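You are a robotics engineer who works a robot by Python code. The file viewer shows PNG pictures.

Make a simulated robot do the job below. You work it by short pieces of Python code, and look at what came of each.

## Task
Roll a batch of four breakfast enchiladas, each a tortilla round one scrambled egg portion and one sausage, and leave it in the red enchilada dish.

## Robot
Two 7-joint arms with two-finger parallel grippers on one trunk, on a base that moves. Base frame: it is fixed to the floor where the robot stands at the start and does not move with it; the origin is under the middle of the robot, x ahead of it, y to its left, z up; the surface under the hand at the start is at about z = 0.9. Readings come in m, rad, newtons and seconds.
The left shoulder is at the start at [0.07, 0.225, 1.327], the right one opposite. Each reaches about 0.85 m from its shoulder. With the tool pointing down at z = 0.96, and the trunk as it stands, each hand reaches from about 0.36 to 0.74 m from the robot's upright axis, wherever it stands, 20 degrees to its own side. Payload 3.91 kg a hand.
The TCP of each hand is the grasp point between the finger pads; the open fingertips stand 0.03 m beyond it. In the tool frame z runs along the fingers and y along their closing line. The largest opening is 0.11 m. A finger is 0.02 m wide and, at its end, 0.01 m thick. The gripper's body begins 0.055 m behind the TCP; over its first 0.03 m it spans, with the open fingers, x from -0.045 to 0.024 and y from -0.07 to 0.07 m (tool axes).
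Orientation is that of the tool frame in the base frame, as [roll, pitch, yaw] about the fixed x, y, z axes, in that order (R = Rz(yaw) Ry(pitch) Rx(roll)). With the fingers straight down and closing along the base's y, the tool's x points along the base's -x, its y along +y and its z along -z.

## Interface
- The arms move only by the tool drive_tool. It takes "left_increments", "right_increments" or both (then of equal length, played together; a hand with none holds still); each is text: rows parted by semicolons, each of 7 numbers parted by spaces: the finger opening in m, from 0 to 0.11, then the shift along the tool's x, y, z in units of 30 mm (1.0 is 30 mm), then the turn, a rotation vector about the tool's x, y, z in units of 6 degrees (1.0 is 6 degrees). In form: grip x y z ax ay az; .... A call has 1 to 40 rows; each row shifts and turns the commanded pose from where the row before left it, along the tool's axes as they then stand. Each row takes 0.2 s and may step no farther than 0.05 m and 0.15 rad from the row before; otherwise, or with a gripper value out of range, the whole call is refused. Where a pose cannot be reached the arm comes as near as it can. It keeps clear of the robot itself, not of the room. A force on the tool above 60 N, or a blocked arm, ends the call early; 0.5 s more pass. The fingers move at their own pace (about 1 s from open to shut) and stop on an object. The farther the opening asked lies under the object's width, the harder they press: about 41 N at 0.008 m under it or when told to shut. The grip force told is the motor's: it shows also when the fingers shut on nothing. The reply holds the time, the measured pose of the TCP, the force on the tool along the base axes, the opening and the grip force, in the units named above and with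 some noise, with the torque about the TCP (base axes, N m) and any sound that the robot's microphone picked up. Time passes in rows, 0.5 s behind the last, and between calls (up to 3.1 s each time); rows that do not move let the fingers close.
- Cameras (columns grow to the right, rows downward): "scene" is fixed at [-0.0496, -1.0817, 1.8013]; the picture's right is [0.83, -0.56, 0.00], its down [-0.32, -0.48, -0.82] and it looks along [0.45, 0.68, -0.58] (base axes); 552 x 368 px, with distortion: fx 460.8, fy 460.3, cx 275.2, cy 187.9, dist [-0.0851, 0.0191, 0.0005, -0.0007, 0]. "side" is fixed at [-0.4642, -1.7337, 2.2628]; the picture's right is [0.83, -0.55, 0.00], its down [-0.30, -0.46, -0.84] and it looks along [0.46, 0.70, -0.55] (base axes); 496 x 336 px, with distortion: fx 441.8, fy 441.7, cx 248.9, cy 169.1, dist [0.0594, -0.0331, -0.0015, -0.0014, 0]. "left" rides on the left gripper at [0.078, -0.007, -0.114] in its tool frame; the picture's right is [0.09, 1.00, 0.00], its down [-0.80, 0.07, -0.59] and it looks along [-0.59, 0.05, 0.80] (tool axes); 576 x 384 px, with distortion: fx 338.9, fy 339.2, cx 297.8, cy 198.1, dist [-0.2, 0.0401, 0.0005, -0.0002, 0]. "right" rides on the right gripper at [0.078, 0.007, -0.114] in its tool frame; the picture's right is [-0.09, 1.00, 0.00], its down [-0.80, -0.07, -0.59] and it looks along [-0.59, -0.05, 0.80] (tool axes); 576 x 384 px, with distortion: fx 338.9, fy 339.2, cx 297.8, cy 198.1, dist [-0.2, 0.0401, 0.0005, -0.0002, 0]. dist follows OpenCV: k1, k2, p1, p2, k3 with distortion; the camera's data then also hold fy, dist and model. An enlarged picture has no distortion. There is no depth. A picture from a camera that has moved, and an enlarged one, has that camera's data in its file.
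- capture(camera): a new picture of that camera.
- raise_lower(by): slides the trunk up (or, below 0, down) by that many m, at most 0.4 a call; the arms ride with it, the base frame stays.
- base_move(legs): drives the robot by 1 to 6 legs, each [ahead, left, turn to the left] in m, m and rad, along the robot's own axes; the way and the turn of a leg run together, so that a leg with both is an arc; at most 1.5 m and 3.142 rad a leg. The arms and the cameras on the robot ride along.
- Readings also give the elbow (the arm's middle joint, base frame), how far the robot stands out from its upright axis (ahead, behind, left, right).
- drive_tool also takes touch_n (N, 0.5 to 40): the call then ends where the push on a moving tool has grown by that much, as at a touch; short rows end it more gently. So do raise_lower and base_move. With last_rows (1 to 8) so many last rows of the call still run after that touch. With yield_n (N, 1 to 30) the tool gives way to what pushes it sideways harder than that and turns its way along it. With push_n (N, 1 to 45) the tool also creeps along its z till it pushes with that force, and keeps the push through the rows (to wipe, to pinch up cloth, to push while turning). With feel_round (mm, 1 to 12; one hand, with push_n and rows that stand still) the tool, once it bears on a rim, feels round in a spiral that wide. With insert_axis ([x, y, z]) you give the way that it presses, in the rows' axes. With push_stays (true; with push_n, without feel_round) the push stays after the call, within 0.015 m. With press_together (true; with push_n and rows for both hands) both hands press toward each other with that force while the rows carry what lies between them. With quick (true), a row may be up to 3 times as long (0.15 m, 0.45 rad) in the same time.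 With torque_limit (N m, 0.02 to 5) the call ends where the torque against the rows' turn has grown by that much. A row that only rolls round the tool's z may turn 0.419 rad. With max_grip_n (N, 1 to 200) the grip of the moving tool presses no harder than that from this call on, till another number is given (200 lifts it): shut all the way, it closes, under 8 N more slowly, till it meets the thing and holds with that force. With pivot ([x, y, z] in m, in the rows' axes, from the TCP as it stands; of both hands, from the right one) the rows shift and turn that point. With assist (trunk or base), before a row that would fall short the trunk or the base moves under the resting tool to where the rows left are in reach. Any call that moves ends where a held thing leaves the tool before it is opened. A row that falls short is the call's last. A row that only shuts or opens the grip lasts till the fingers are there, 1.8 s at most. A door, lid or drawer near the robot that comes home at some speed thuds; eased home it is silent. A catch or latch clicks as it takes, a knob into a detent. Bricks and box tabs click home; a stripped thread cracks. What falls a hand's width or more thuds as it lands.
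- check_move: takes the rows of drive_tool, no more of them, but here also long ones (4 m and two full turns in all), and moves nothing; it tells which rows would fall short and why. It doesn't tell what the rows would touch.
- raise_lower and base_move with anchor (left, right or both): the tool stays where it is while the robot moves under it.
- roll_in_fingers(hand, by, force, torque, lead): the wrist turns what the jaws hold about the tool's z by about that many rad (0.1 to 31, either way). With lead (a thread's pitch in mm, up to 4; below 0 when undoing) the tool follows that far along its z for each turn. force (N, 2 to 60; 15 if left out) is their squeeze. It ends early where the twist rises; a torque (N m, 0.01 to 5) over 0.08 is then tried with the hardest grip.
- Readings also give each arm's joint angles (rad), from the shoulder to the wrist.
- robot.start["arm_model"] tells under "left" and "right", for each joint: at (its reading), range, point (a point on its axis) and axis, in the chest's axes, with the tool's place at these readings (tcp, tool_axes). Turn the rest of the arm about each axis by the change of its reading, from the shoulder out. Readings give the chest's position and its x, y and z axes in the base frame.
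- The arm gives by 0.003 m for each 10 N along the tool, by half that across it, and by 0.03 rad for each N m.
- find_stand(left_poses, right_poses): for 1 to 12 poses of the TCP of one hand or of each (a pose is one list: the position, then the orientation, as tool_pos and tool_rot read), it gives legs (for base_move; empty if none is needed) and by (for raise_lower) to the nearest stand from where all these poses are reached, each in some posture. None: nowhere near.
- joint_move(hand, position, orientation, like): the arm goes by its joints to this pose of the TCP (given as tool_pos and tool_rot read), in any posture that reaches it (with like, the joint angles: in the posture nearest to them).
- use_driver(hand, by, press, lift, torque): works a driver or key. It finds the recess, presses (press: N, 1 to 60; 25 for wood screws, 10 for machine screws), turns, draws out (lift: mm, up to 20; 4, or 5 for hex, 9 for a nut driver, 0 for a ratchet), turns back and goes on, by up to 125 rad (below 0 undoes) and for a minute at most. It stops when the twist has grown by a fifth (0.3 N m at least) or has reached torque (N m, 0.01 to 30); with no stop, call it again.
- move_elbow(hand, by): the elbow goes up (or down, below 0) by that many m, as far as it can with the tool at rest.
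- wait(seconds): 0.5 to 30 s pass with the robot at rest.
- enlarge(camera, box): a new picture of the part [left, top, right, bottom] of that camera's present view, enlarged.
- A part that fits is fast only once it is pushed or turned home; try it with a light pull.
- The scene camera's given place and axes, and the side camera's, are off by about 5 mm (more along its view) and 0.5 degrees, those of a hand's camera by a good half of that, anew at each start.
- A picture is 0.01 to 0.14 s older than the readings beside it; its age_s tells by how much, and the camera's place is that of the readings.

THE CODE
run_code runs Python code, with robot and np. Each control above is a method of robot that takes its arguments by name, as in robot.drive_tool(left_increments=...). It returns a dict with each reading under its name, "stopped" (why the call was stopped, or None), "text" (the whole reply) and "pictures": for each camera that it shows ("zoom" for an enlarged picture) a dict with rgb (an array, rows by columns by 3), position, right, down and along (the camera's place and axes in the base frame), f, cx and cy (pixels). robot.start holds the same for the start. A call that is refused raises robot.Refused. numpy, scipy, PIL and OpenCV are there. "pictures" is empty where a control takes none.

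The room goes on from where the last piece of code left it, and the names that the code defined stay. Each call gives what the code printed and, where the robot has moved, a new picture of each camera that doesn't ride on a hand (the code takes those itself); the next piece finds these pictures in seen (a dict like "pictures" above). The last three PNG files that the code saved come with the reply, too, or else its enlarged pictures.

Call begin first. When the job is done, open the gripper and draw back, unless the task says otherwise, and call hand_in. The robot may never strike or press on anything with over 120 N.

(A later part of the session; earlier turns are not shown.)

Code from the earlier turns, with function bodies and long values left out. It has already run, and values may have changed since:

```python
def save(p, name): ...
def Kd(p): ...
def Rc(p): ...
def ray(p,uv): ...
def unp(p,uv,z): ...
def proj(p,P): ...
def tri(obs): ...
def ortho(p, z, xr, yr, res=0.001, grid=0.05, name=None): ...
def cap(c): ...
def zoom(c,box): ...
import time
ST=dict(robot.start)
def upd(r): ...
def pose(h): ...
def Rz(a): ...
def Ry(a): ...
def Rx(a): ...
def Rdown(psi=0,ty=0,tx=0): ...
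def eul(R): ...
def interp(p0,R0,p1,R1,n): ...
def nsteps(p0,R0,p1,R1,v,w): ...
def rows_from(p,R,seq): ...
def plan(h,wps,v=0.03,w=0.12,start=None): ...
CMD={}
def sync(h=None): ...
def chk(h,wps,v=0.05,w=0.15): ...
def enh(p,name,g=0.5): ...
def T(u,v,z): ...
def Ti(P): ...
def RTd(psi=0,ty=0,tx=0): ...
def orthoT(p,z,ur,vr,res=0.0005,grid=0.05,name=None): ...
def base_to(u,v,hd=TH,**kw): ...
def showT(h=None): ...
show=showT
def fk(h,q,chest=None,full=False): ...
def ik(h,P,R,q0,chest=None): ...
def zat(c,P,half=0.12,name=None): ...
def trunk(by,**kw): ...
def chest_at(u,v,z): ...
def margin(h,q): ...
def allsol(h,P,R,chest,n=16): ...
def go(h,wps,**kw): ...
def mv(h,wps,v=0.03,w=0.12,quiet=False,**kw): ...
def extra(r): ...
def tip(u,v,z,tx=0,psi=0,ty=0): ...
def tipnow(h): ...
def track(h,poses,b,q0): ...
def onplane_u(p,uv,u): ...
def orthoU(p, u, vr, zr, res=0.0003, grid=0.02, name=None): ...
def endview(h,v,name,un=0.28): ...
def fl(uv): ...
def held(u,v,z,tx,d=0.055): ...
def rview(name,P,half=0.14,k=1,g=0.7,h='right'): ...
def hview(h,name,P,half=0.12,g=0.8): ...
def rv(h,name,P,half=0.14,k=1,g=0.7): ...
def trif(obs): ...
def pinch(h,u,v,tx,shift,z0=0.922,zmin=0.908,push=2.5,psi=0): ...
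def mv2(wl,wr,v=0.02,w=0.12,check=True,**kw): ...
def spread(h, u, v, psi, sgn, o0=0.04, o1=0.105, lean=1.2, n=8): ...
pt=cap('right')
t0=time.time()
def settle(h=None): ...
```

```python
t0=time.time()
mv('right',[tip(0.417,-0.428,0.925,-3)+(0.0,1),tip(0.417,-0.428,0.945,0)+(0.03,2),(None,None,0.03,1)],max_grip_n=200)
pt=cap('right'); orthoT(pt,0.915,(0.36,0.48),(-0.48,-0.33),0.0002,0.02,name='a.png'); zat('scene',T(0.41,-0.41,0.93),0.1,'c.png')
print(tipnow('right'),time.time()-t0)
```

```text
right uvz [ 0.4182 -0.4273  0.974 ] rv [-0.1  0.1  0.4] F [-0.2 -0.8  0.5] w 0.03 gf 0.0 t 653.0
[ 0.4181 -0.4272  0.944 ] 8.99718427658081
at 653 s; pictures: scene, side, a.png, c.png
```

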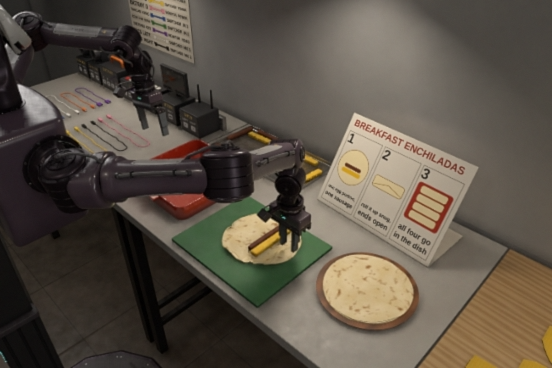

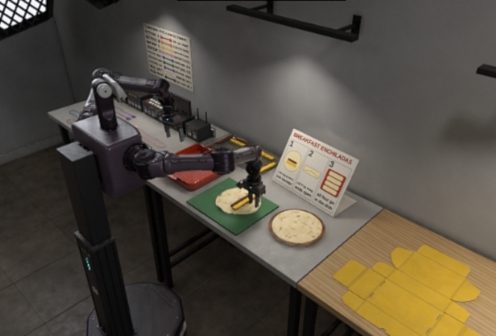

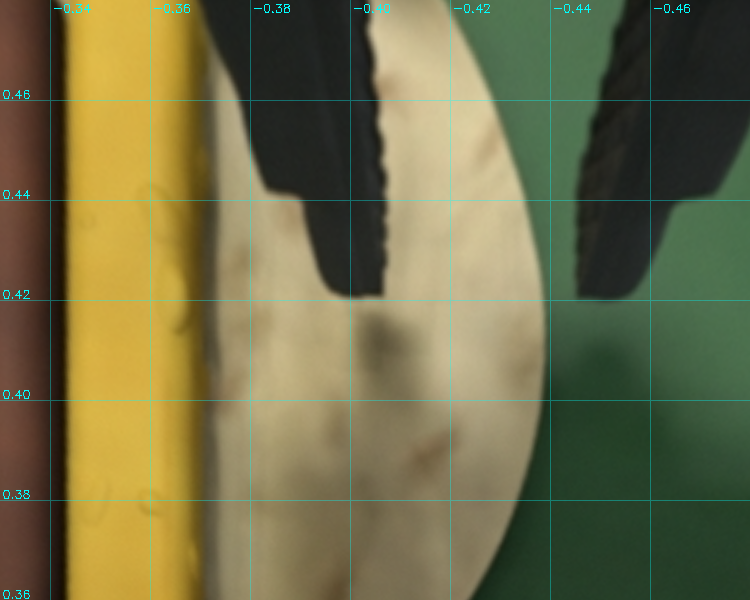

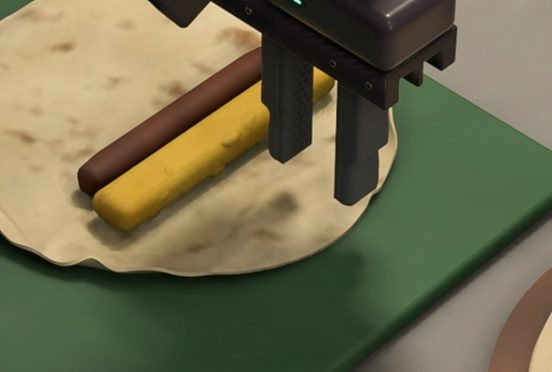

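```python
t0=time.time()
pinch('right',0.417,-0.4265,-2.5,0.007,z0=0.924,push=3)
if ST['right_gripper_width']>0.0012 and ST['right_gripper_force']>5:
    go('right',[tip(0.417,-0.406,0.939,3),tip(0.417,-0.386,0.956,15),tip(0.417,-0.362,0.960,28),tip(0.417,-0.338,0.954,38),tip(0.417,-0.317,0.947,42)],v=0.009)
save(cap('right'),'b.png'); zat('scene',T(0.41,-0.34,0.93),0.15,'c.png')
print(tipnow('right'),time.time()-t0)
```

```text
>> stopped in row 6 (right hand): the force on the tool changed by as much as was asked; the commanded pose now lies on the row's line, as far along as the tool got
right uvz [ 0.4166 -0.4259  0.9435] rv [-2.2 -0.1  0.6] F [-1.4 -0.5  4.8] w 0.0301 gf 0.0 t 656.6
right uvz [ 0.4163 -0.4208  0.944 ] rv [-2.6  0.   0.4] F [ 1.4 -1.8  4.5] w 0.0031 gf 18.1 t 659.6
tip [ 0.4163 -0.4194  0.914 ]
right uvz [ 0.4181 -0.2942  0.9665] rv [42.1  0.2  0.3] F [ 0.5 -0.5 -0.9] w 0.0031 gf 17.4 t 664.4
[ 0.4179 -0.3144  0.9442] 69.31056618690491
at 665 s; pictures: scene, side, b.png, c.png
```

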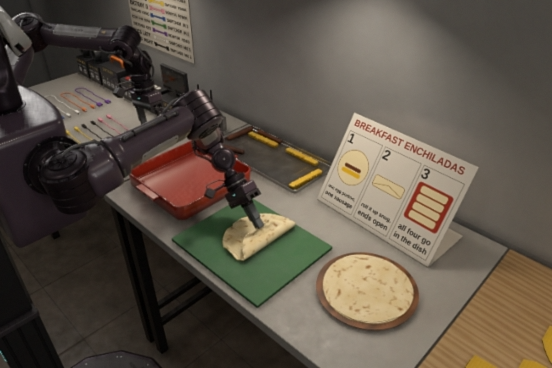

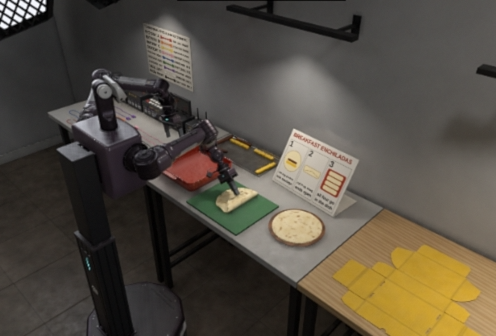

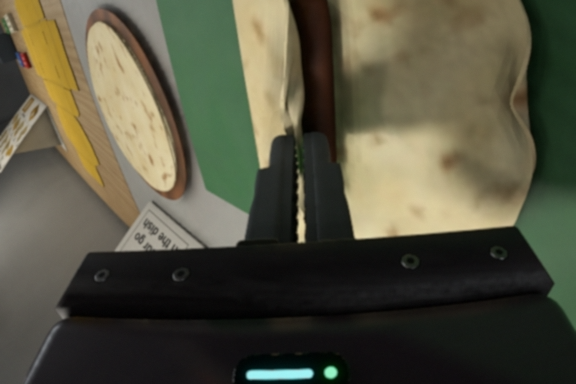

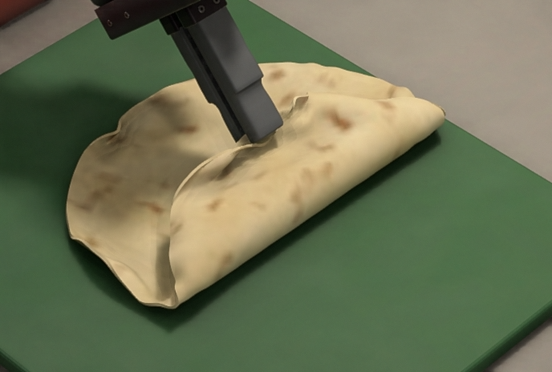

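```python
t0=time.time()
go('right',[tip(0.417,-0.301,0.943,42)],v=0.005)
z=zat('scene',T(0.41,-0.34,0.93),0.15); orthoT(z,0.926,(0.28,0.54),(-0.42,-0.2),0.0005,0.02,name='a.png')
mv('right',[tip(0.417,-0.301,0.943,42)+(0.016,1),(None,None,0.016,1),tip(0.417,-0.28,0.945,40),tip(0.40,-0.28,1.0,20),tip(0.36,-0.31,1.04,0)+(0.11,)],max_grip_n=200,v=0.015)
pt=cap('right'); orthoT(pt,0.925,(0.29,0.54),(-0.42,-0.19),0.0004,0.02,name='b.png'); zat('scene',T(0.41,-0.33,0.93),0.15,'c.png')
print(time.time()-t0)
```

```text
right uvz [ 0.4181 -0.2785  0.9636] rv [42.1  0.1  0.3] F [-0.7 -1.2 -0.2] w 0.0031 gf 16.8 t 665.7
right uvz [ 0.3607 -0.3089  1.0694] rv [-0.1 -0.2  0.3] F [ 0.4 -0.8  0.7] w 0.1101 gf 0.1 t 669.4
29.241124153137207
at 669 s; pictures: scene, side, a.png, b.png, c.png
```

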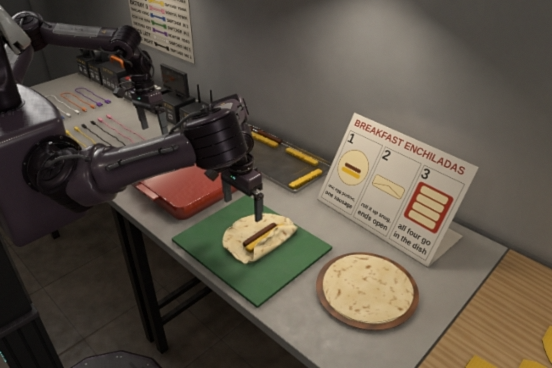

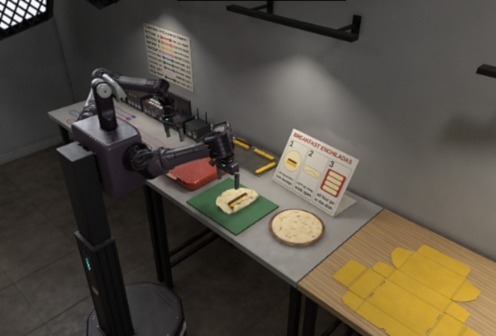

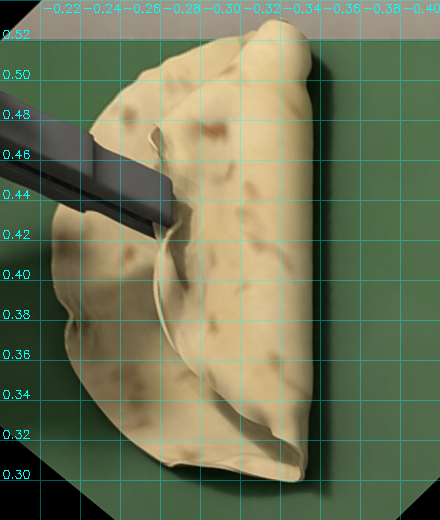

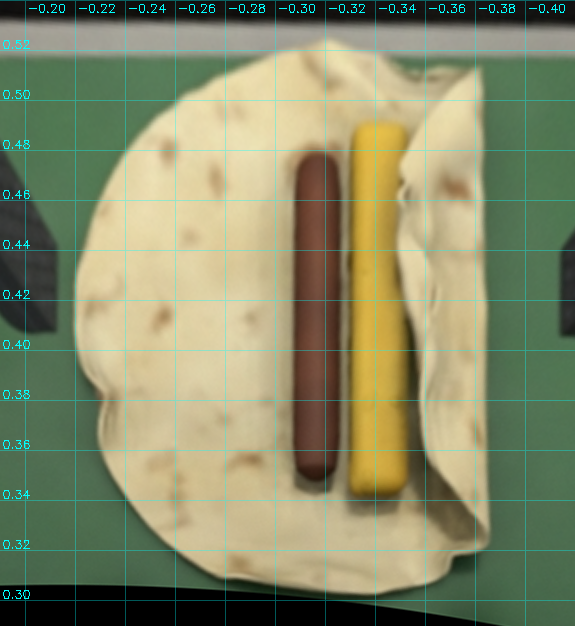

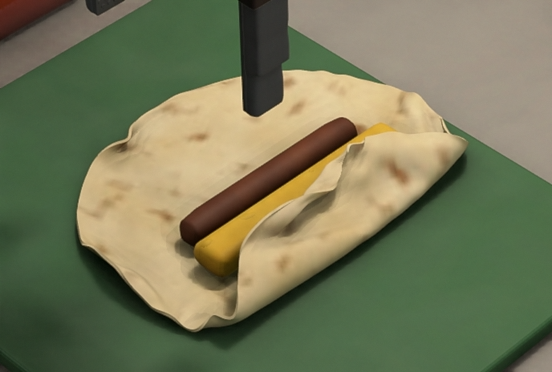

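```python
t0=time.time()
go('right',[tip(0.40,-0.22,1.05,-20)+(0.0,)],max_grip_n=10)
base_to(-0.11,-0.33)
go('left',[tip(0.36,-0.24,1.03,20)+(0.11,)])
go('right',[tip(0.417,-0.42,1.0,-45),tip(0.417,-0.395,0.965,-48)]); settle()
hview('left','a.png',T(0.41,-0.34,0.93),0.13)
go('right',[tip(0.417,-0.375,0.950,-48),tip(0.417,-0.352,0.9465,-48)],v=0.006)
hview('left','b.png',T(0.41,-0.34,0.93),0.13); save(cap('right'),'c.png')
print(time.time()-t0)
```

```text
right uvz [ 0.4011 -0.2276  1.0769] rv [-19.9   0.3   0.2] F [-0.1 -0.3 -0.4] w 0.0883 gf 0.2 t 671.2
base [-0.1071 -0.3284  0.    ] 11.917522138721123
left uvz [ 0.3582 -0.23    1.0571] rv [20.   0.  -0.1] F [-0.3  0.3  0.5] w 0.1098 gf 0.0 t 676.4
right uvz [ 0.4165 -0.4189  0.9831] rv [-47.8  -0.3   0.2] F [-0.3  0.3 -0.9] w 0.0001 gf 8.3 t 678.1
offset left [-0.0019 -0.0006  0.0002]
offset right [-0.0011 -0.0019 -0.0016]
right uvz [ 0.4166 -0.3733  0.9671] rv [-47.9  -0.2   0.1] F [-0.5  0.   1.3] w 0.0001 gf 8.7 t 681.4
26.956018209457397
at 682 s; pictures: scene, side, a.png, b.png, c.png
```

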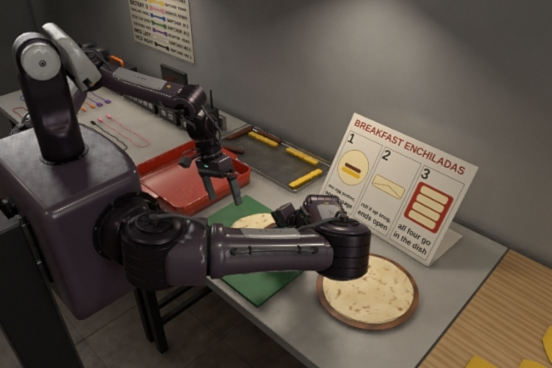

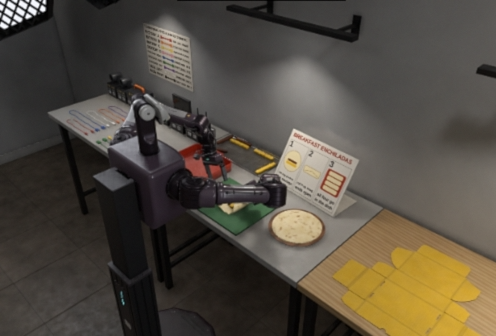

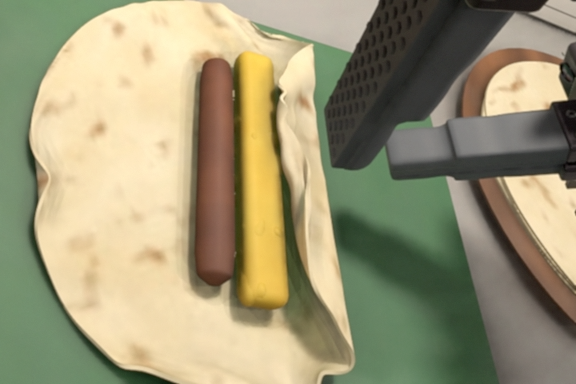

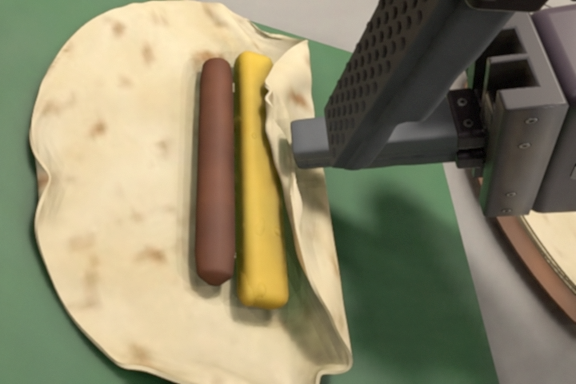

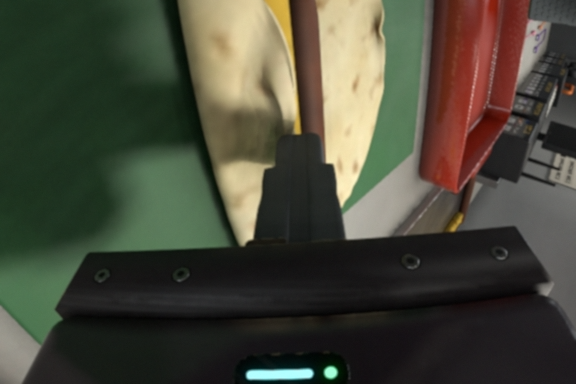

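```python
t0=time.time()
go('left',[tip(0.35,-0.27,1.03,25)+(0.11,)])
mv('right',[tip(0.417,-0.348,0.935,-48)],v=0.002,touch_n=1.2)
zt=tipnow('right')[2]; print(tipnow('right'))
mv('right',[tip(0.417,-0.33,zt+0.0003,-48),tip(0.417,-0.312,zt+0.0003,-48)],v=0.004)
za=hview('left','b.png',T(0.41,-0.33,0.93),0.13); save(cap('right'),'c.png')
print(tipnow('right'),time.time()-t0)
```

```text
left uvz [ 0.3506 -0.257   1.0573] rv [25.3 -0.1 -0.2] F [ 0.9 -0.3 -0.4] w 0.1098 gf 0.0 t 682.4
  >> stopped in row 5 (right hand): the force on the tool changed by as much as was asked; the commanded pose now lies on the row's line, as far along as the tool got
right uvz [ 0.4165 -0.3706  0.9626] rv [-48.   -0.2   0.1] F [ 0.6 -0.2  0.1] w 0.0001 gf 8.3 t 683.8
[ 0.4166 -0.3483  0.9425]
right uvz [ 0.417  -0.3326  0.9639] rv [-47.8  -0.2   0.1] F [-0.   0.3  0. ] w 0.0001 gf 8.2 t 686.2
[ 0.4171 -0.3103  0.9438] 28.323375940322876
at 686 s; pictures: scene, side, b.png, c.png
```

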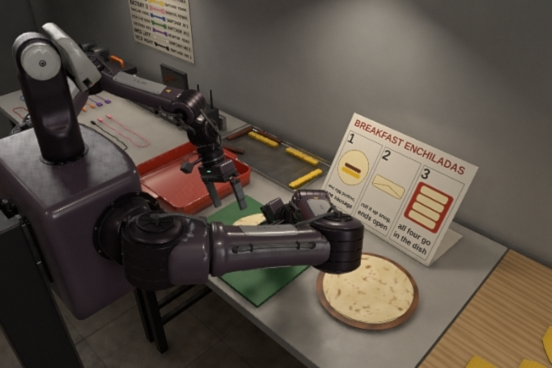

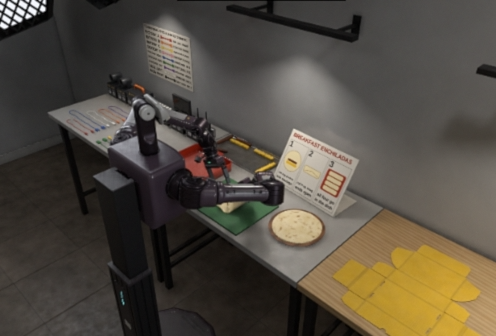

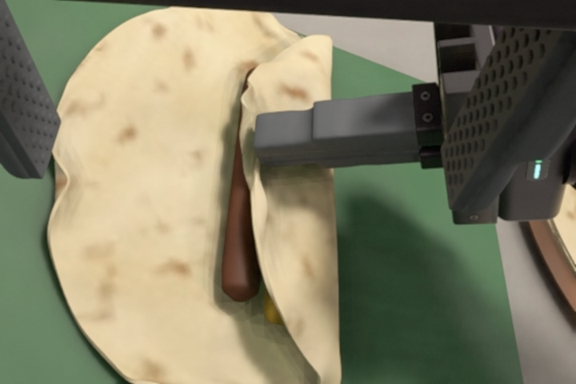

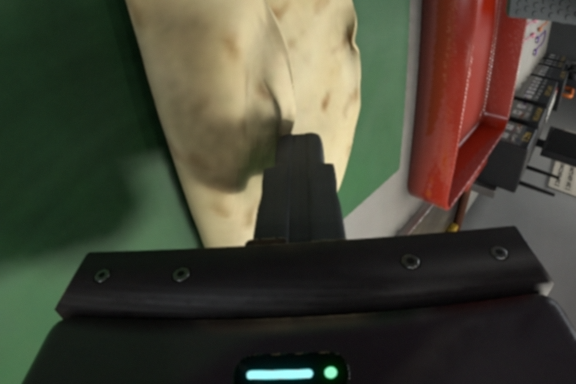

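```python
t0=time.time()
go('left',[tip(0.385,-0.285,0.99,50)+(0.0,),(None,None,0.0,1)],max_grip_n=10)
go('left',[tip(0.388,-0.322,0.958,50)],v=0.01)
mv('left',[tip(0.388,-0.322,0.936,50)],v=0.002,touch_n=1.2); print(tipnow('left'))
go('right',[tip(0.417,-0.313,0.953,-48),tip(0.420,-0.338,0.953,-52)],v=0.008)
mv('right',[tip(0.420,-0.338,0.936,-52)],v=0.002,touch_n=1.5); print(tipnow('right'))
go('left',[tip(0.388,-0.318,0.96,50),tip(0.36,-0.25,1.02,25)+(0.028,)],v=0.015,max_grip_n=200)
za=hview('left','b.png',T(0.41,-0.30,0.93),0.13); save(cap('right'),'c.png')
orthoT(za,0.917,(0.32,0.52),(-0.38,-0.19),0.0003,0.02,name='a.png')
print(tipnow('right'),time.time()-t0)
```

```text
left uvz [ 0.386  -0.2619  1.0111] rv [49.9 -0.1 -0.1] F [ 0.2  0.1 -0.3] w 0.0919 gf 0.1 t 687.7
left uvz [ 0.388  -0.2994  0.9784] rv [49.9 -0.1  0. ] F [ 0.6 -0.2 -0.4] w 0.0629 gf 0.0 t 689.6
  >> stopped in row 9 (left hand): the force on the tool changed by as much as was asked; the commanded pose now lies on the row's line, as far along as the tool got
left uvz [ 0.3882 -0.2992  0.963 ] rv [49.9  0.  -0. ] F [0.  0.1 0.5] w 0.0256 gf 0.4 t 692.1
[ 0.3882 -0.3222  0.9437]
right uvz [ 0.42   -0.3617  0.9723] rv [-51.9  -0.4   0. ] F [0.4 0.6 0. ] w 0.0001 gf 8.1 t 694.2
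  >> stopped in row 7 (right hand): the force on the tool changed by as much as was asked; the commanded pose now lies on the row's line, as far along as the tool got
right uvz [ 0.419  -0.3608  0.9623] rv [-51.9  -0.4   0. ] F [ 1.4 -0.1 -0.3] w 0.0001 gf 8.6 t 696.4
[ 0.4192 -0.3372  0.9438]
left uvz [ 0.3611 -0.2403  1.0493] rv [25.  -0.2 -0.2] F [-0.5  1.1  0.3] w 0.0285 gf 0.1 t 699.4
[ 0.42   -0.3375  0.9447] 77.12427735328674
at 699 s; pictures: scene, side, b.png, c.png, a.png
```

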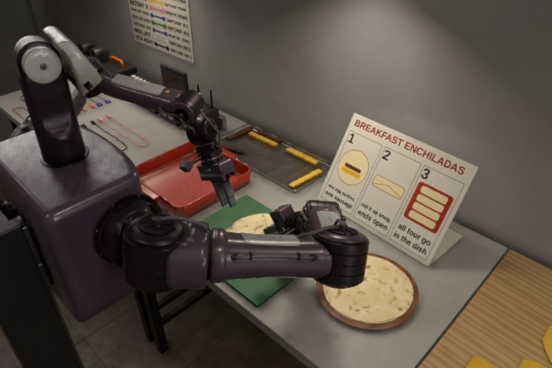

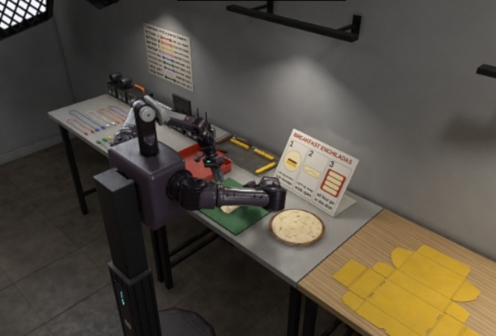

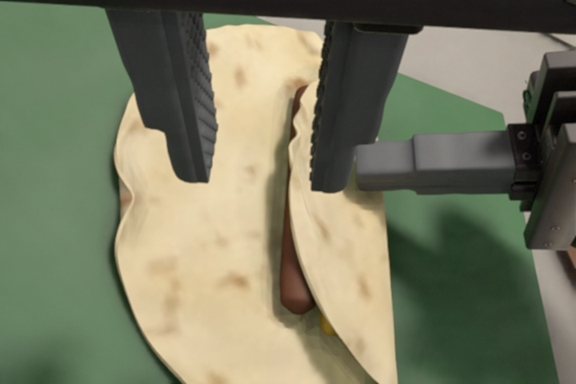

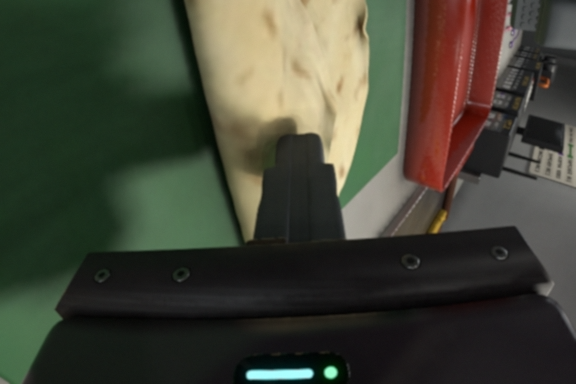

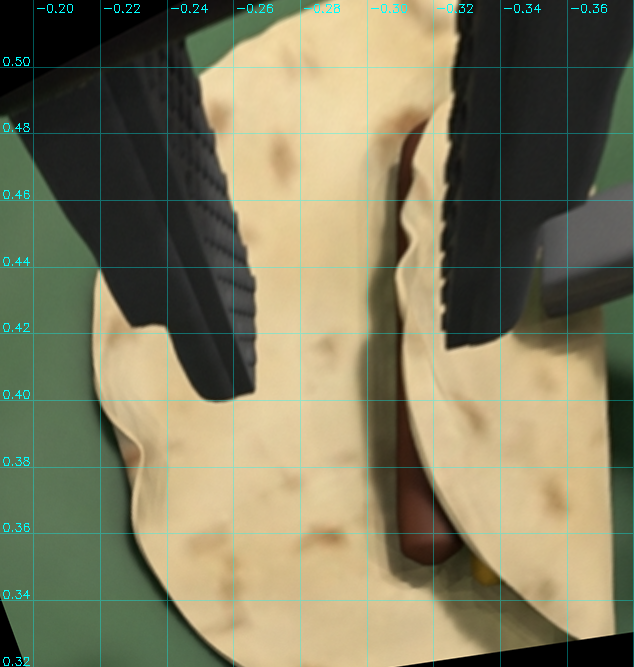

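```python
t0=time.time()
go('left',[tip(0.417,-0.226,0.95,3)+(0.028,)]); settle('left')
p=cap('left'); orthoT(p,0.917,(0.36,0.48),(-0.33,-0.18),0.0002,0.02,name='a.png')
pinch('left',0.417,-0.2275,2.5,-0.007,z0=0.926,push=3)
if ST['left_gripper_width']>0.0012 and ST['left_gripper_force']>5:
    go('left',[tip(0.417,-0.247,0.95,5),tip(0.417,-0.278,0.983,15),tip(0.417,-0.312,0.991,25),tip(0.417,-0.334,0.982,30)],v=0.012)
save(cap('right'),'b.png'); save(cap('left'),'c.png')
print(tipnow('left'),time.time()-t0)
```

```text
left uvz [ 0.417  -0.2284  0.9796] rv [ 3.   0.5 -0.2] F [ 0.7 -0.8  0.2] w 0.0285 gf 0.2 t 700.7
offset left [ 0.0004 -0.0018  0.0017]
  >> stopped in row 8 (left hand): the force on the tool changed by as much as was asked; the commanded pose now lies on the row's line, as far along as the tool got
left uvz [ 0.4173 -0.2261  0.9442] rv [ 2.8 -0.1 -0.1] F [ 2.  -0.6  4.3] w 0.0285 gf 0.0 t 705.2
left uvz [ 0.4185 -0.2327  0.9433] rv [ 2.3 -0.1 -0.6] F [-0.8  2.7  5.8] w 0.0043 gf 17.9 t 708.0
tip [ 0.4185 -0.2339  0.9133]
left uvz [ 0.4177 -0.3196  1.0045] rv [29.9 -0.1 -0.2] F [ 0.2  0.5 -0.6] w 0.0042 gf 16.6 t 711.3
[ 0.4178 -0.3346  0.9785] 63.621872425079346
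at 711 s; pictures: scene, side, a.png, b.png, c.png
```

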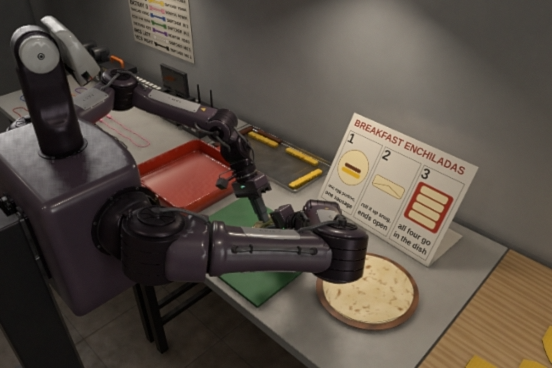

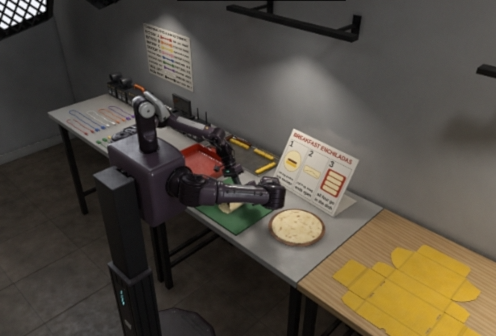

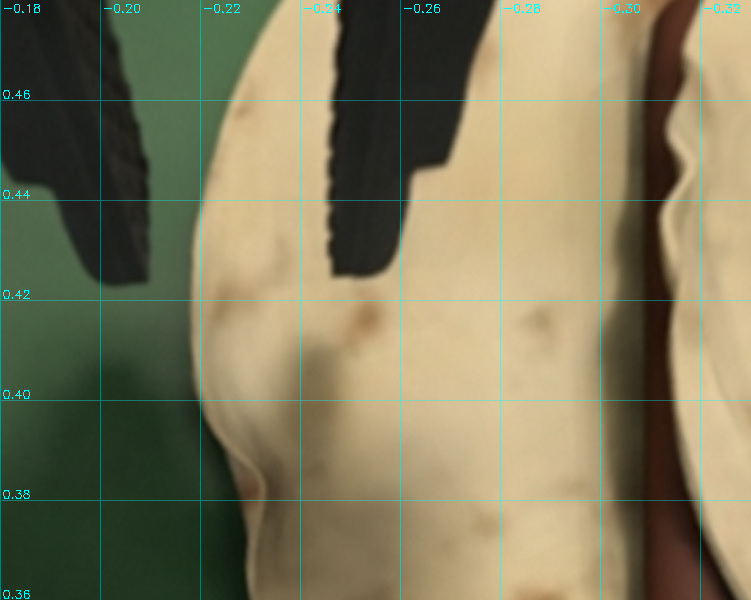

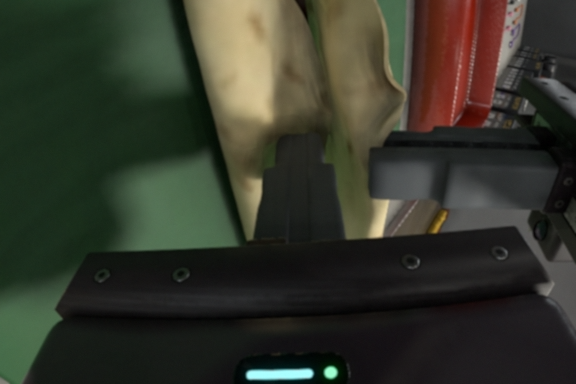

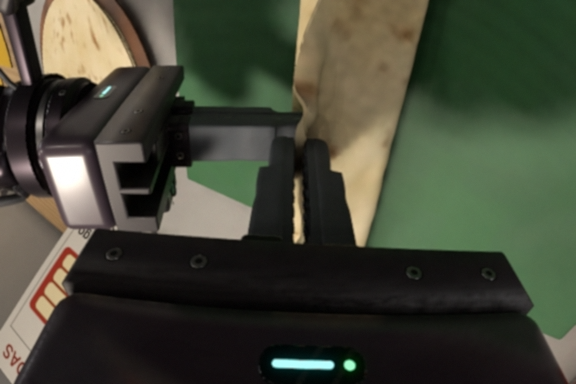

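```python
t0=time.time()
wl=[tip(0.417,-0.346,0.977,28),tip(0.417,-0.365,0.967,15),tip(0.417,-0.385,0.956,5)]
wr=[tip(0.42,-0.346,0.9475,-52),tip(0.42,-0.392,0.95,-52),tip(0.42,-0.48,0.985,-52)]
mv2(wl,wr,v=0.012)
go('right',[tip(0.36,-0.50,1.0,-55)+(0.11,)],max_grip_n=200)
z=rv('right','a.png',T(0.41,-0.35,0.94),0.14,1); save(cap('left'),'c.png')
print(tipnow('left'),time.time()-t0)
```

```text
left uvz [ 0.4179 -0.3824  0.9812] rv [ 5.1 -0.  -0.1] F [-0.8  0.2 -0.5] w 0.0039 gf 15.9 t 715.4
right uvz [ 0.4185 -0.5025  1.0046] rv [-52.   -0.5   0.1] F [ 0.2 -0.   0.2] w 0.0001 gf 8.1 t 715.4
right uvz [ 0.3582 -0.5229  1.0171] rv [-55.   -0.5  -0.1] F [ 0.3  0.6 -0.1] w 0.1094 gf 2.2 t 716.7
[ 0.4183 -0.3849  0.9511] 32.38779258728027
at 717 s; pictures: scene, side, a.png, c.png
```

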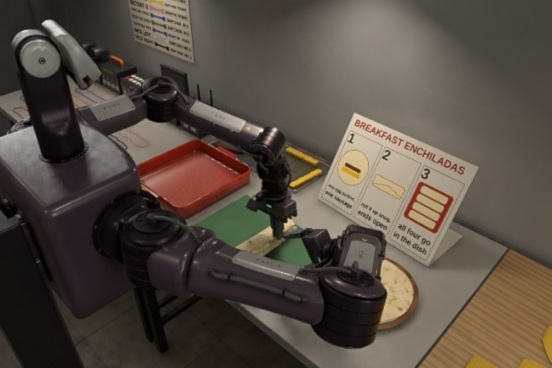

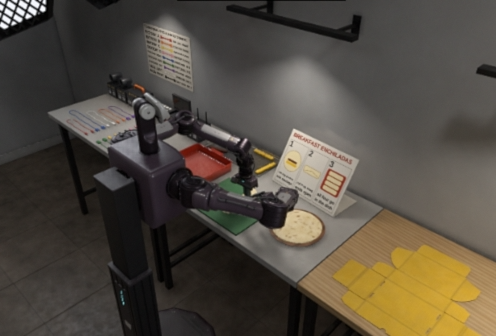

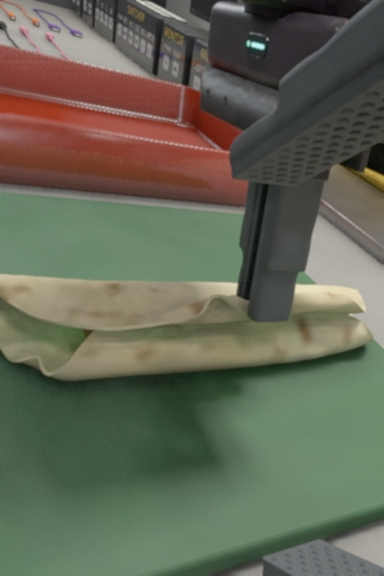

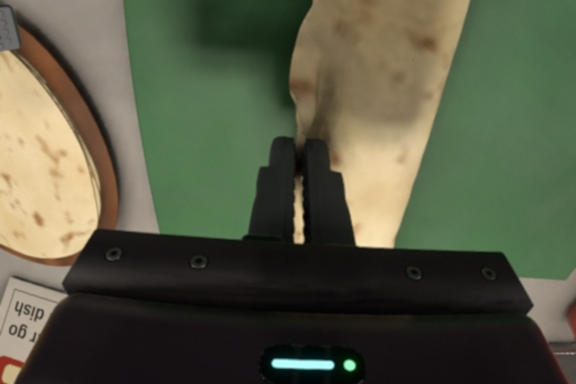

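```python
t0=time.time()
p=cap('left'); orthoT(p,0.928,(0.33,0.52),(-0.44,-0.27),0.0003,0.02,name='a.png')
go('right',[tip(0.36,-0.46,1.05,-50)])
base_to(-0.11,-0.52,anchor='left'); show()
go('right',[tip(0.27,-0.52,1.02,-25,0,-20)],w=0.15)
go('left',[tip(0.417,-0.40,0.947,-10),tip(0.417,-0.415,0.940,-22)],v=0.005)
p=cap('left'); orthoT(p,0.928,(0.33,0.52),(-0.44,-0.27),0.0003,0.02,name='b.png')
hview('right','c.png',T(0.37,-0.37,0.93),0.11)
print(tipnow('left'),time.time()-t0)
```

```text
right uvz [ 0.3583 -0.48    1.0695] rv [-50.2  -0.6  -0.1] F [0.4 0.4 0.4] w 0.1095 gf 0.1 t 718.3
base [-0.1115 -0.5221  0.    ] 11.917522138721123
left uvz [ 0.418  -0.3815  0.9822] rv [ 5.1 -0.  -0.2] F [-0.5 -0.5 -0.5] w 0.0039 gf 15.4 t 723.2
right uvz [ 0.3565 -0.6729  1.0692] rv [-50.2  -0.6  -0. ] F [-0.  -0.7  0.7] w 0.1095 gf 0.0 t 723.2
right uvz [ 0.2597 -0.5301  1.0463] rv [-24.9 -19.7   4.2] F [-0.3 -0.1 -0.6] w 0.1095 gf 0.1 t 726.0
left uvz [ 0.4172 -0.4262  0.9665] rv [-22.3   0.   -0.2] F [-0.  -0.2  0.3] w 0.0039 gf 15.5 t 728.4
[ 0.4172 -0.4148  0.9387] 61.40825366973877
at 730 s; pictures: scene, side, a.png, b.png, c.png
```

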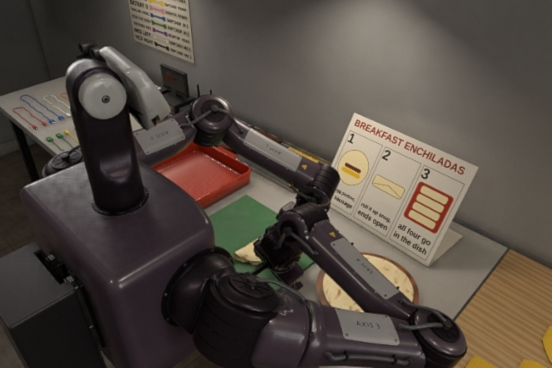

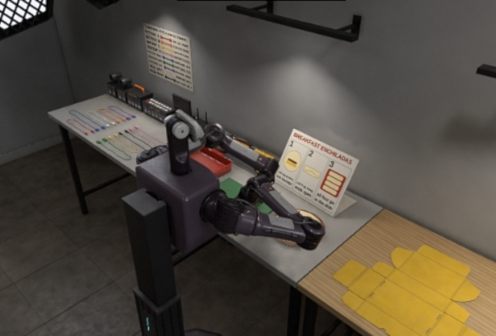

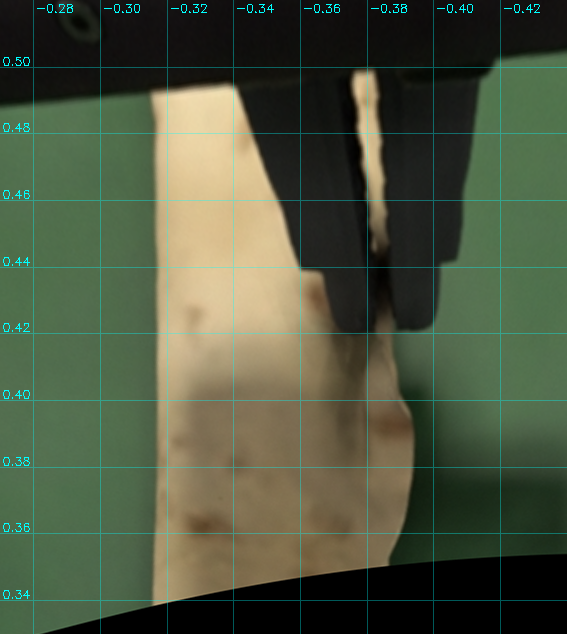

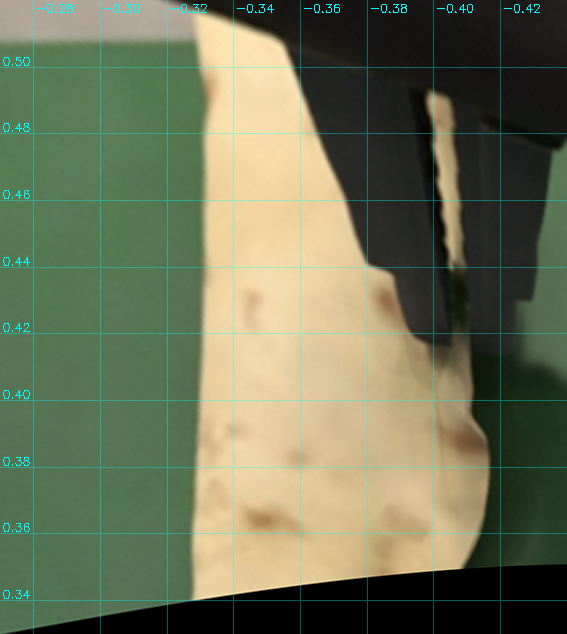

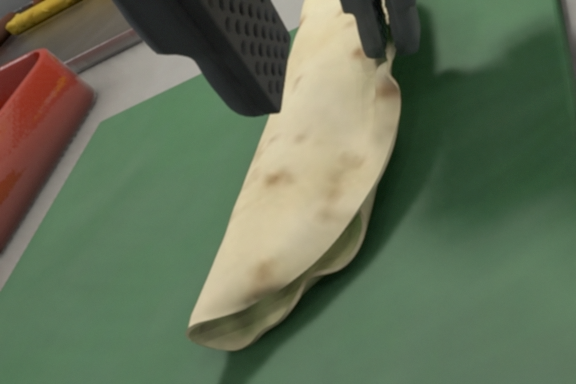

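```python
t0=time.time()
go('right',[tip(0.30,-0.55,1.01,-45,0,-10),tip(0.32,-0.52,0.985,-72,0,-10)],w=0.15)
rv('right','a.png',T(0.40,-0.385,0.93),0.13,1)
print(time.time()-t0)
```

```text
right uvz [ 0.3136 -0.5477  0.9934] rv [-72.   -8.4   6.2] F [0.6 0.4 0.1] w 0.1095 gf 0.0 t 731.5
13.081265449523926
at 732 s; pictures: scene, side, a.png
```

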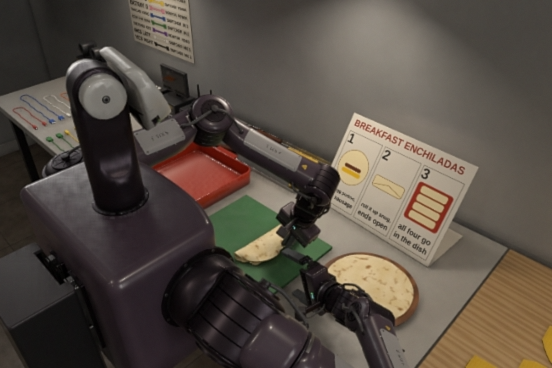

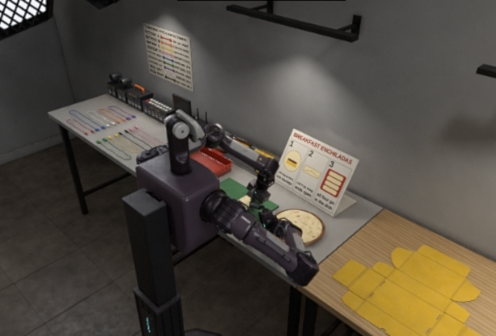

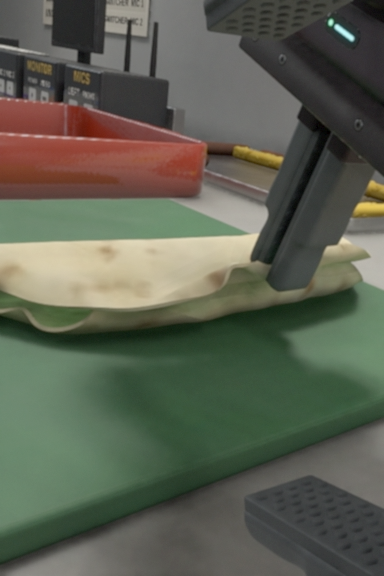

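```python
t0=time.time()
go('left',[tip(0.417,-0.417,0.930,-28),tip(0.417,-0.413,0.922,-28)],v=0.004)
rv('right','a.png',T(0.40,-0.385,0.93),0.13,1)
mv('left',[tip(0.417,-0.417,0.924,-28)+(0.014,1),(None,None,0.014,1),tip(0.417,-0.44,0.9225,-25),tip(0.417,-0.445,0.96,-15)],max_grip_n=200,v=0.008)
rv('right','b.png',T(0.40,-0.385,0.93),0.13,1)
go('left',[tip(0.37,-0.37,1.03,0)+(0.11,)])
p=cap('left'); orthoT(p,0.925,(0.29,0.54),(-0.47,-0.27),0.0004,0.02,name='c.png')
print(tipnow('left'),time.time()-t0)
```

```text
left uvz [ 0.4187 -0.4273  0.9488] rv [-27.6   0.6  -0.2] F [ 0.6 -1.6  3.6] w 0.0039 gf 15.5 t 733.4
left uvz [ 0.4175 -0.454   0.9906] rv [-15.1  -0.2   0.3] F [0.4 0.2 0.5] w 0.0143 gf 0.0 t 735.9
left uvz [ 0.3718 -0.3686  1.0587] rv [-0.1  0.1  0. ] F [ 1.1  0.3 -0.1] w 0.1096 gf 0.0 t 737.3
[ 0.3717 -0.3685  1.0287] 30.304494857788086
at 737 s; pictures: scene, side, a.png, b.png, c.png
```

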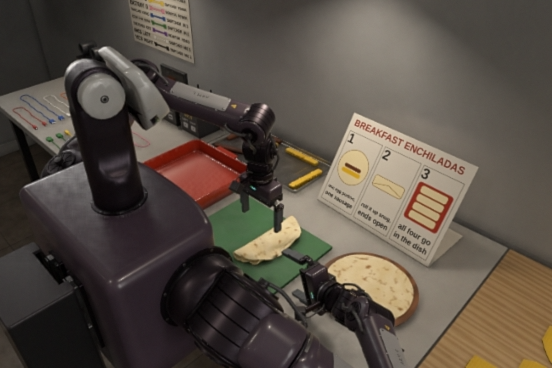

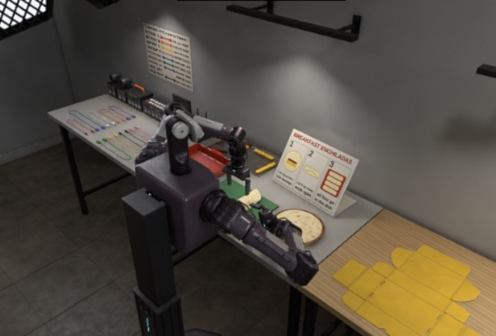

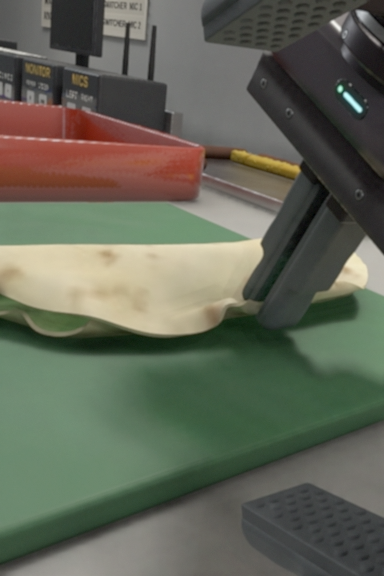

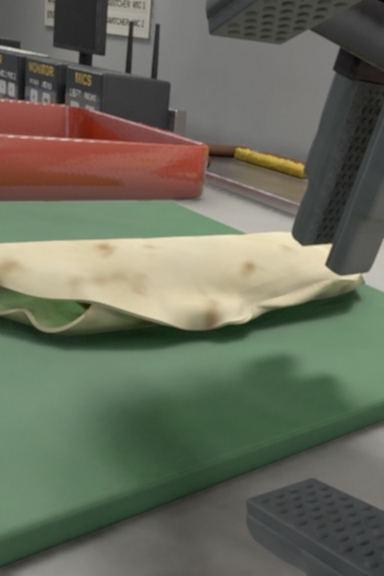

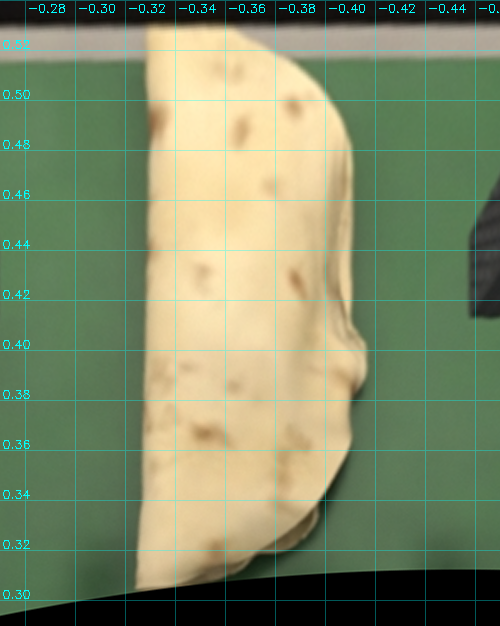

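```python
t0=time.time()
go('right',[tip(0.34,-0.62,1.05,-40,0,-10)],w=0.15)
ze=endview('left',-0.365,'a.png',un=0.30)
print(time.time()-t0)
```

```text
right uvz [ 0.3344 -0.6397  1.0709] rv [-39.9  -9.6   3.5] F [-0.9  0.2 -0.6] w 0.1097 gf 0.1 t 739.0
base [-0.2644 -0.5186  0.    ] 11.917522138721123
11.866142511367798
at 744 s; pictures: scene, side, a.png
```

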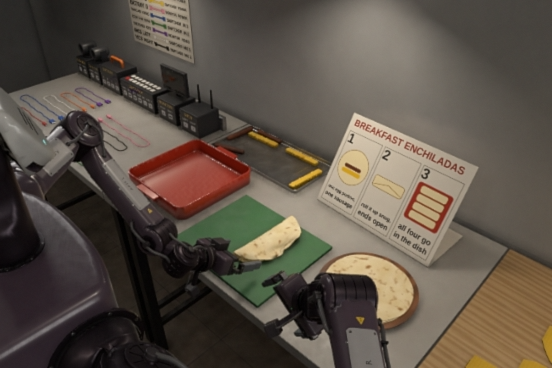

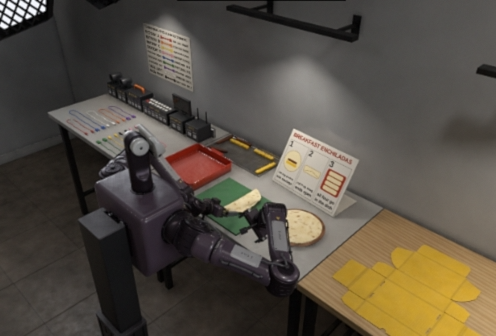

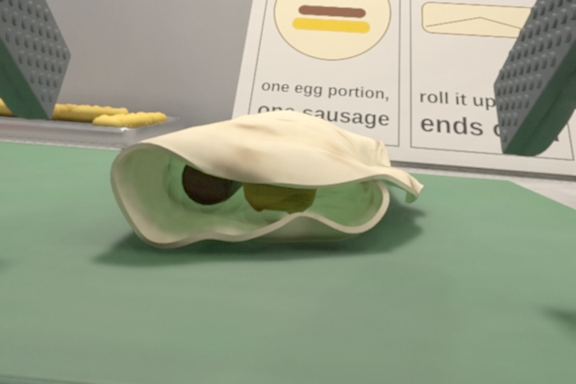

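```python
t0=time.time()
for u in (0.33,0.345,0.36):
    print(u,'saus',onplane_u(ze,fl((182,180)),u),onplane_u(ze,fl((209,205)),u),'egg',onplane_u(ze,fl((245,198)),u),onplane_u(ze,fl((316,198)),u))
go('left',[(T(0.27,-0.365,1.03),RTd(0,-10),0.082)])
base_to(-0.11,-0.45)
go('right',[tip(0.32,-0.54,1.0,-65,0,-10)],w=0.15)
go('left',[tip(0.416,-0.3615,0.96,0)+(0.082,)]); settle('left')
mv('left',[tip(0.416,-0.3615,0.9155,0)],v=0.005,touch_n=4)
rv('right','a.png',T(0.40,-0.385,0.93),0.13,1); save(cap('left'),'b.png')
print(tipnow('left'),time.time()-t0)
```

```text
0.33 saus [ 0.33   -0.3358  0.9251] [ 0.33   -0.3441  0.9188] egg [ 0.33   -0.3541  0.9215] [ 0.33   -0.3741  0.9232]
0.345 saus [ 0.345  -0.3331  0.9229] [ 0.345  -0.3421  0.9161] egg [ 0.345  -0.3529  0.9191] [ 0.345  -0.3745  0.9208]
0.36 saus [ 0.36   -0.3305  0.9207] [ 0.36   -0.3401  0.9134] egg [ 0.36   -0.3517  0.9166] [ 0.36   -0.3749  0.9185]
left uvz [ 0.2696 -0.363   1.0296] rv [  0.  -10.2   0.1] F [-0.6 -0.3 -0.3] w 0.0816 gf 0.1 t 746.4
base [-0.1141 -0.453   0.    ] 11.917522138721123
right uvz [ 0.3145 -0.5667  1.0111] rv [-64.9  -8.9   5.5] F [ 0.2 -0.  -0.6] w 0.1097 gf 0.0 t 750.2
left uvz [ 0.4145 -0.3626  0.9893] rv [-0.   0.3  0. ] F [ 0.6  1.3 -0.1] w 0.0816 gf 0.1 t 751.3
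offset left [-0.0013 -0.0014 -0.0005]
left uvz [ 0.4148 -0.3619  0.9466] rv [ 0.   0.3 -0. ] F [-0.3  0.2  0.8] w 0.0816 gf 0.1 t 754.1
[ 0.4147 -0.3619  0.9166] 21.845732927322388
at 754 s; pictures: scene, side, a.png, b.png
```

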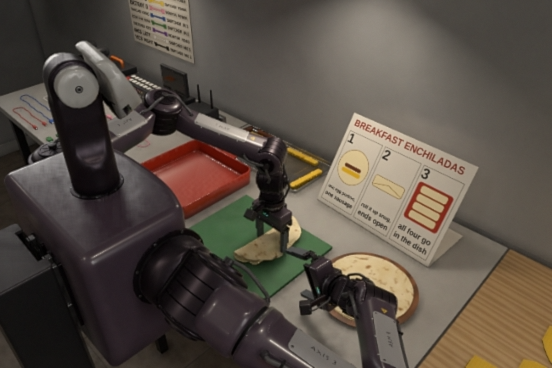

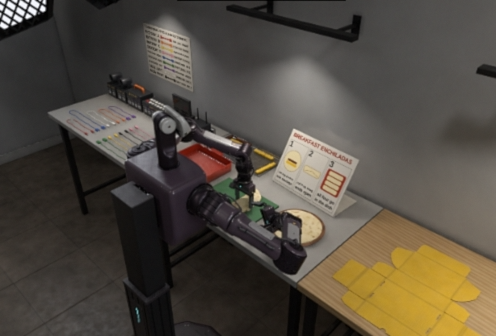

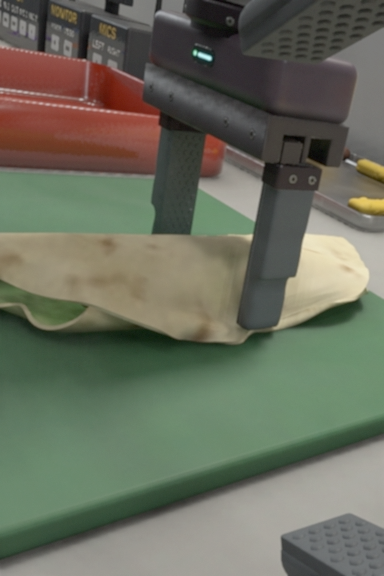

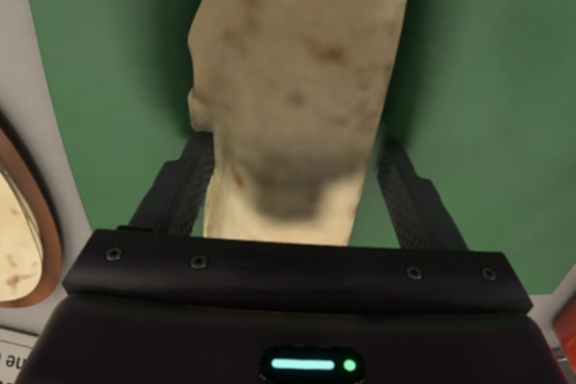

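```python
t0=time.time()
go('left',[tip(0.416,-0.3615,0.96,0),tip(0.42,-0.408,0.955,-3)+(0.024,),(None,None,0.024,1)])
save(cap('left'),'a.png')
mv('left',[tip(0.42,-0.409,0.93,-3)],v=0.01,quiet=True)
mv('left',[tip(0.42,-0.409,0.911,-3)],v=0.003,touch_n=2)
mv('left',[(None,None,0.0,1),(None,None,0.0,1)],max_grip_n=15)
go('left',[tip(0.42,-0.405,0.945,0)],v=0.008)
rv('right','b.png',T(0.40,-0.385,0.93),0.13,1); save(cap('left'),'c.png')
print(tipnow('left'),time.time()-t0)
```

```text
left uvz [ 0.4201 -0.4109  0.9857] rv [-3.  -0.1  0. ] F [ 0.1 -0.   0.3] w 0.0248 gf 0.1 t 756.1
  >> stopped in row 6 (left hand): the force on the tool changed by as much as was asked; the commanded pose now lies on the row's line, as far along as the tool got
left uvz [ 0.4192 -0.4097  0.9511] rv [-3.  -0.1  0.2] F [-0.4  0.1  0.9] w 0.0244 gf 0.1 t 758.8
left uvz [ 0.4196 -0.4098  0.9509] rv [-3.2  0.1 -0. ] F [0.6 0.3 0.6] w 0.0 gf 31.6 t 761.0
left uvz [ 0.4205 -0.405   0.975 ] rv [0.2 0.3 0.1] F [ 0.1 -0.2 -0.7] w 0.0 gf 31.3 t 762.2
[ 0.4203 -0.4051  0.945 ] 34.81399893760681
at 762 s; pictures: scene, side, a.png, b.png, c.png
```

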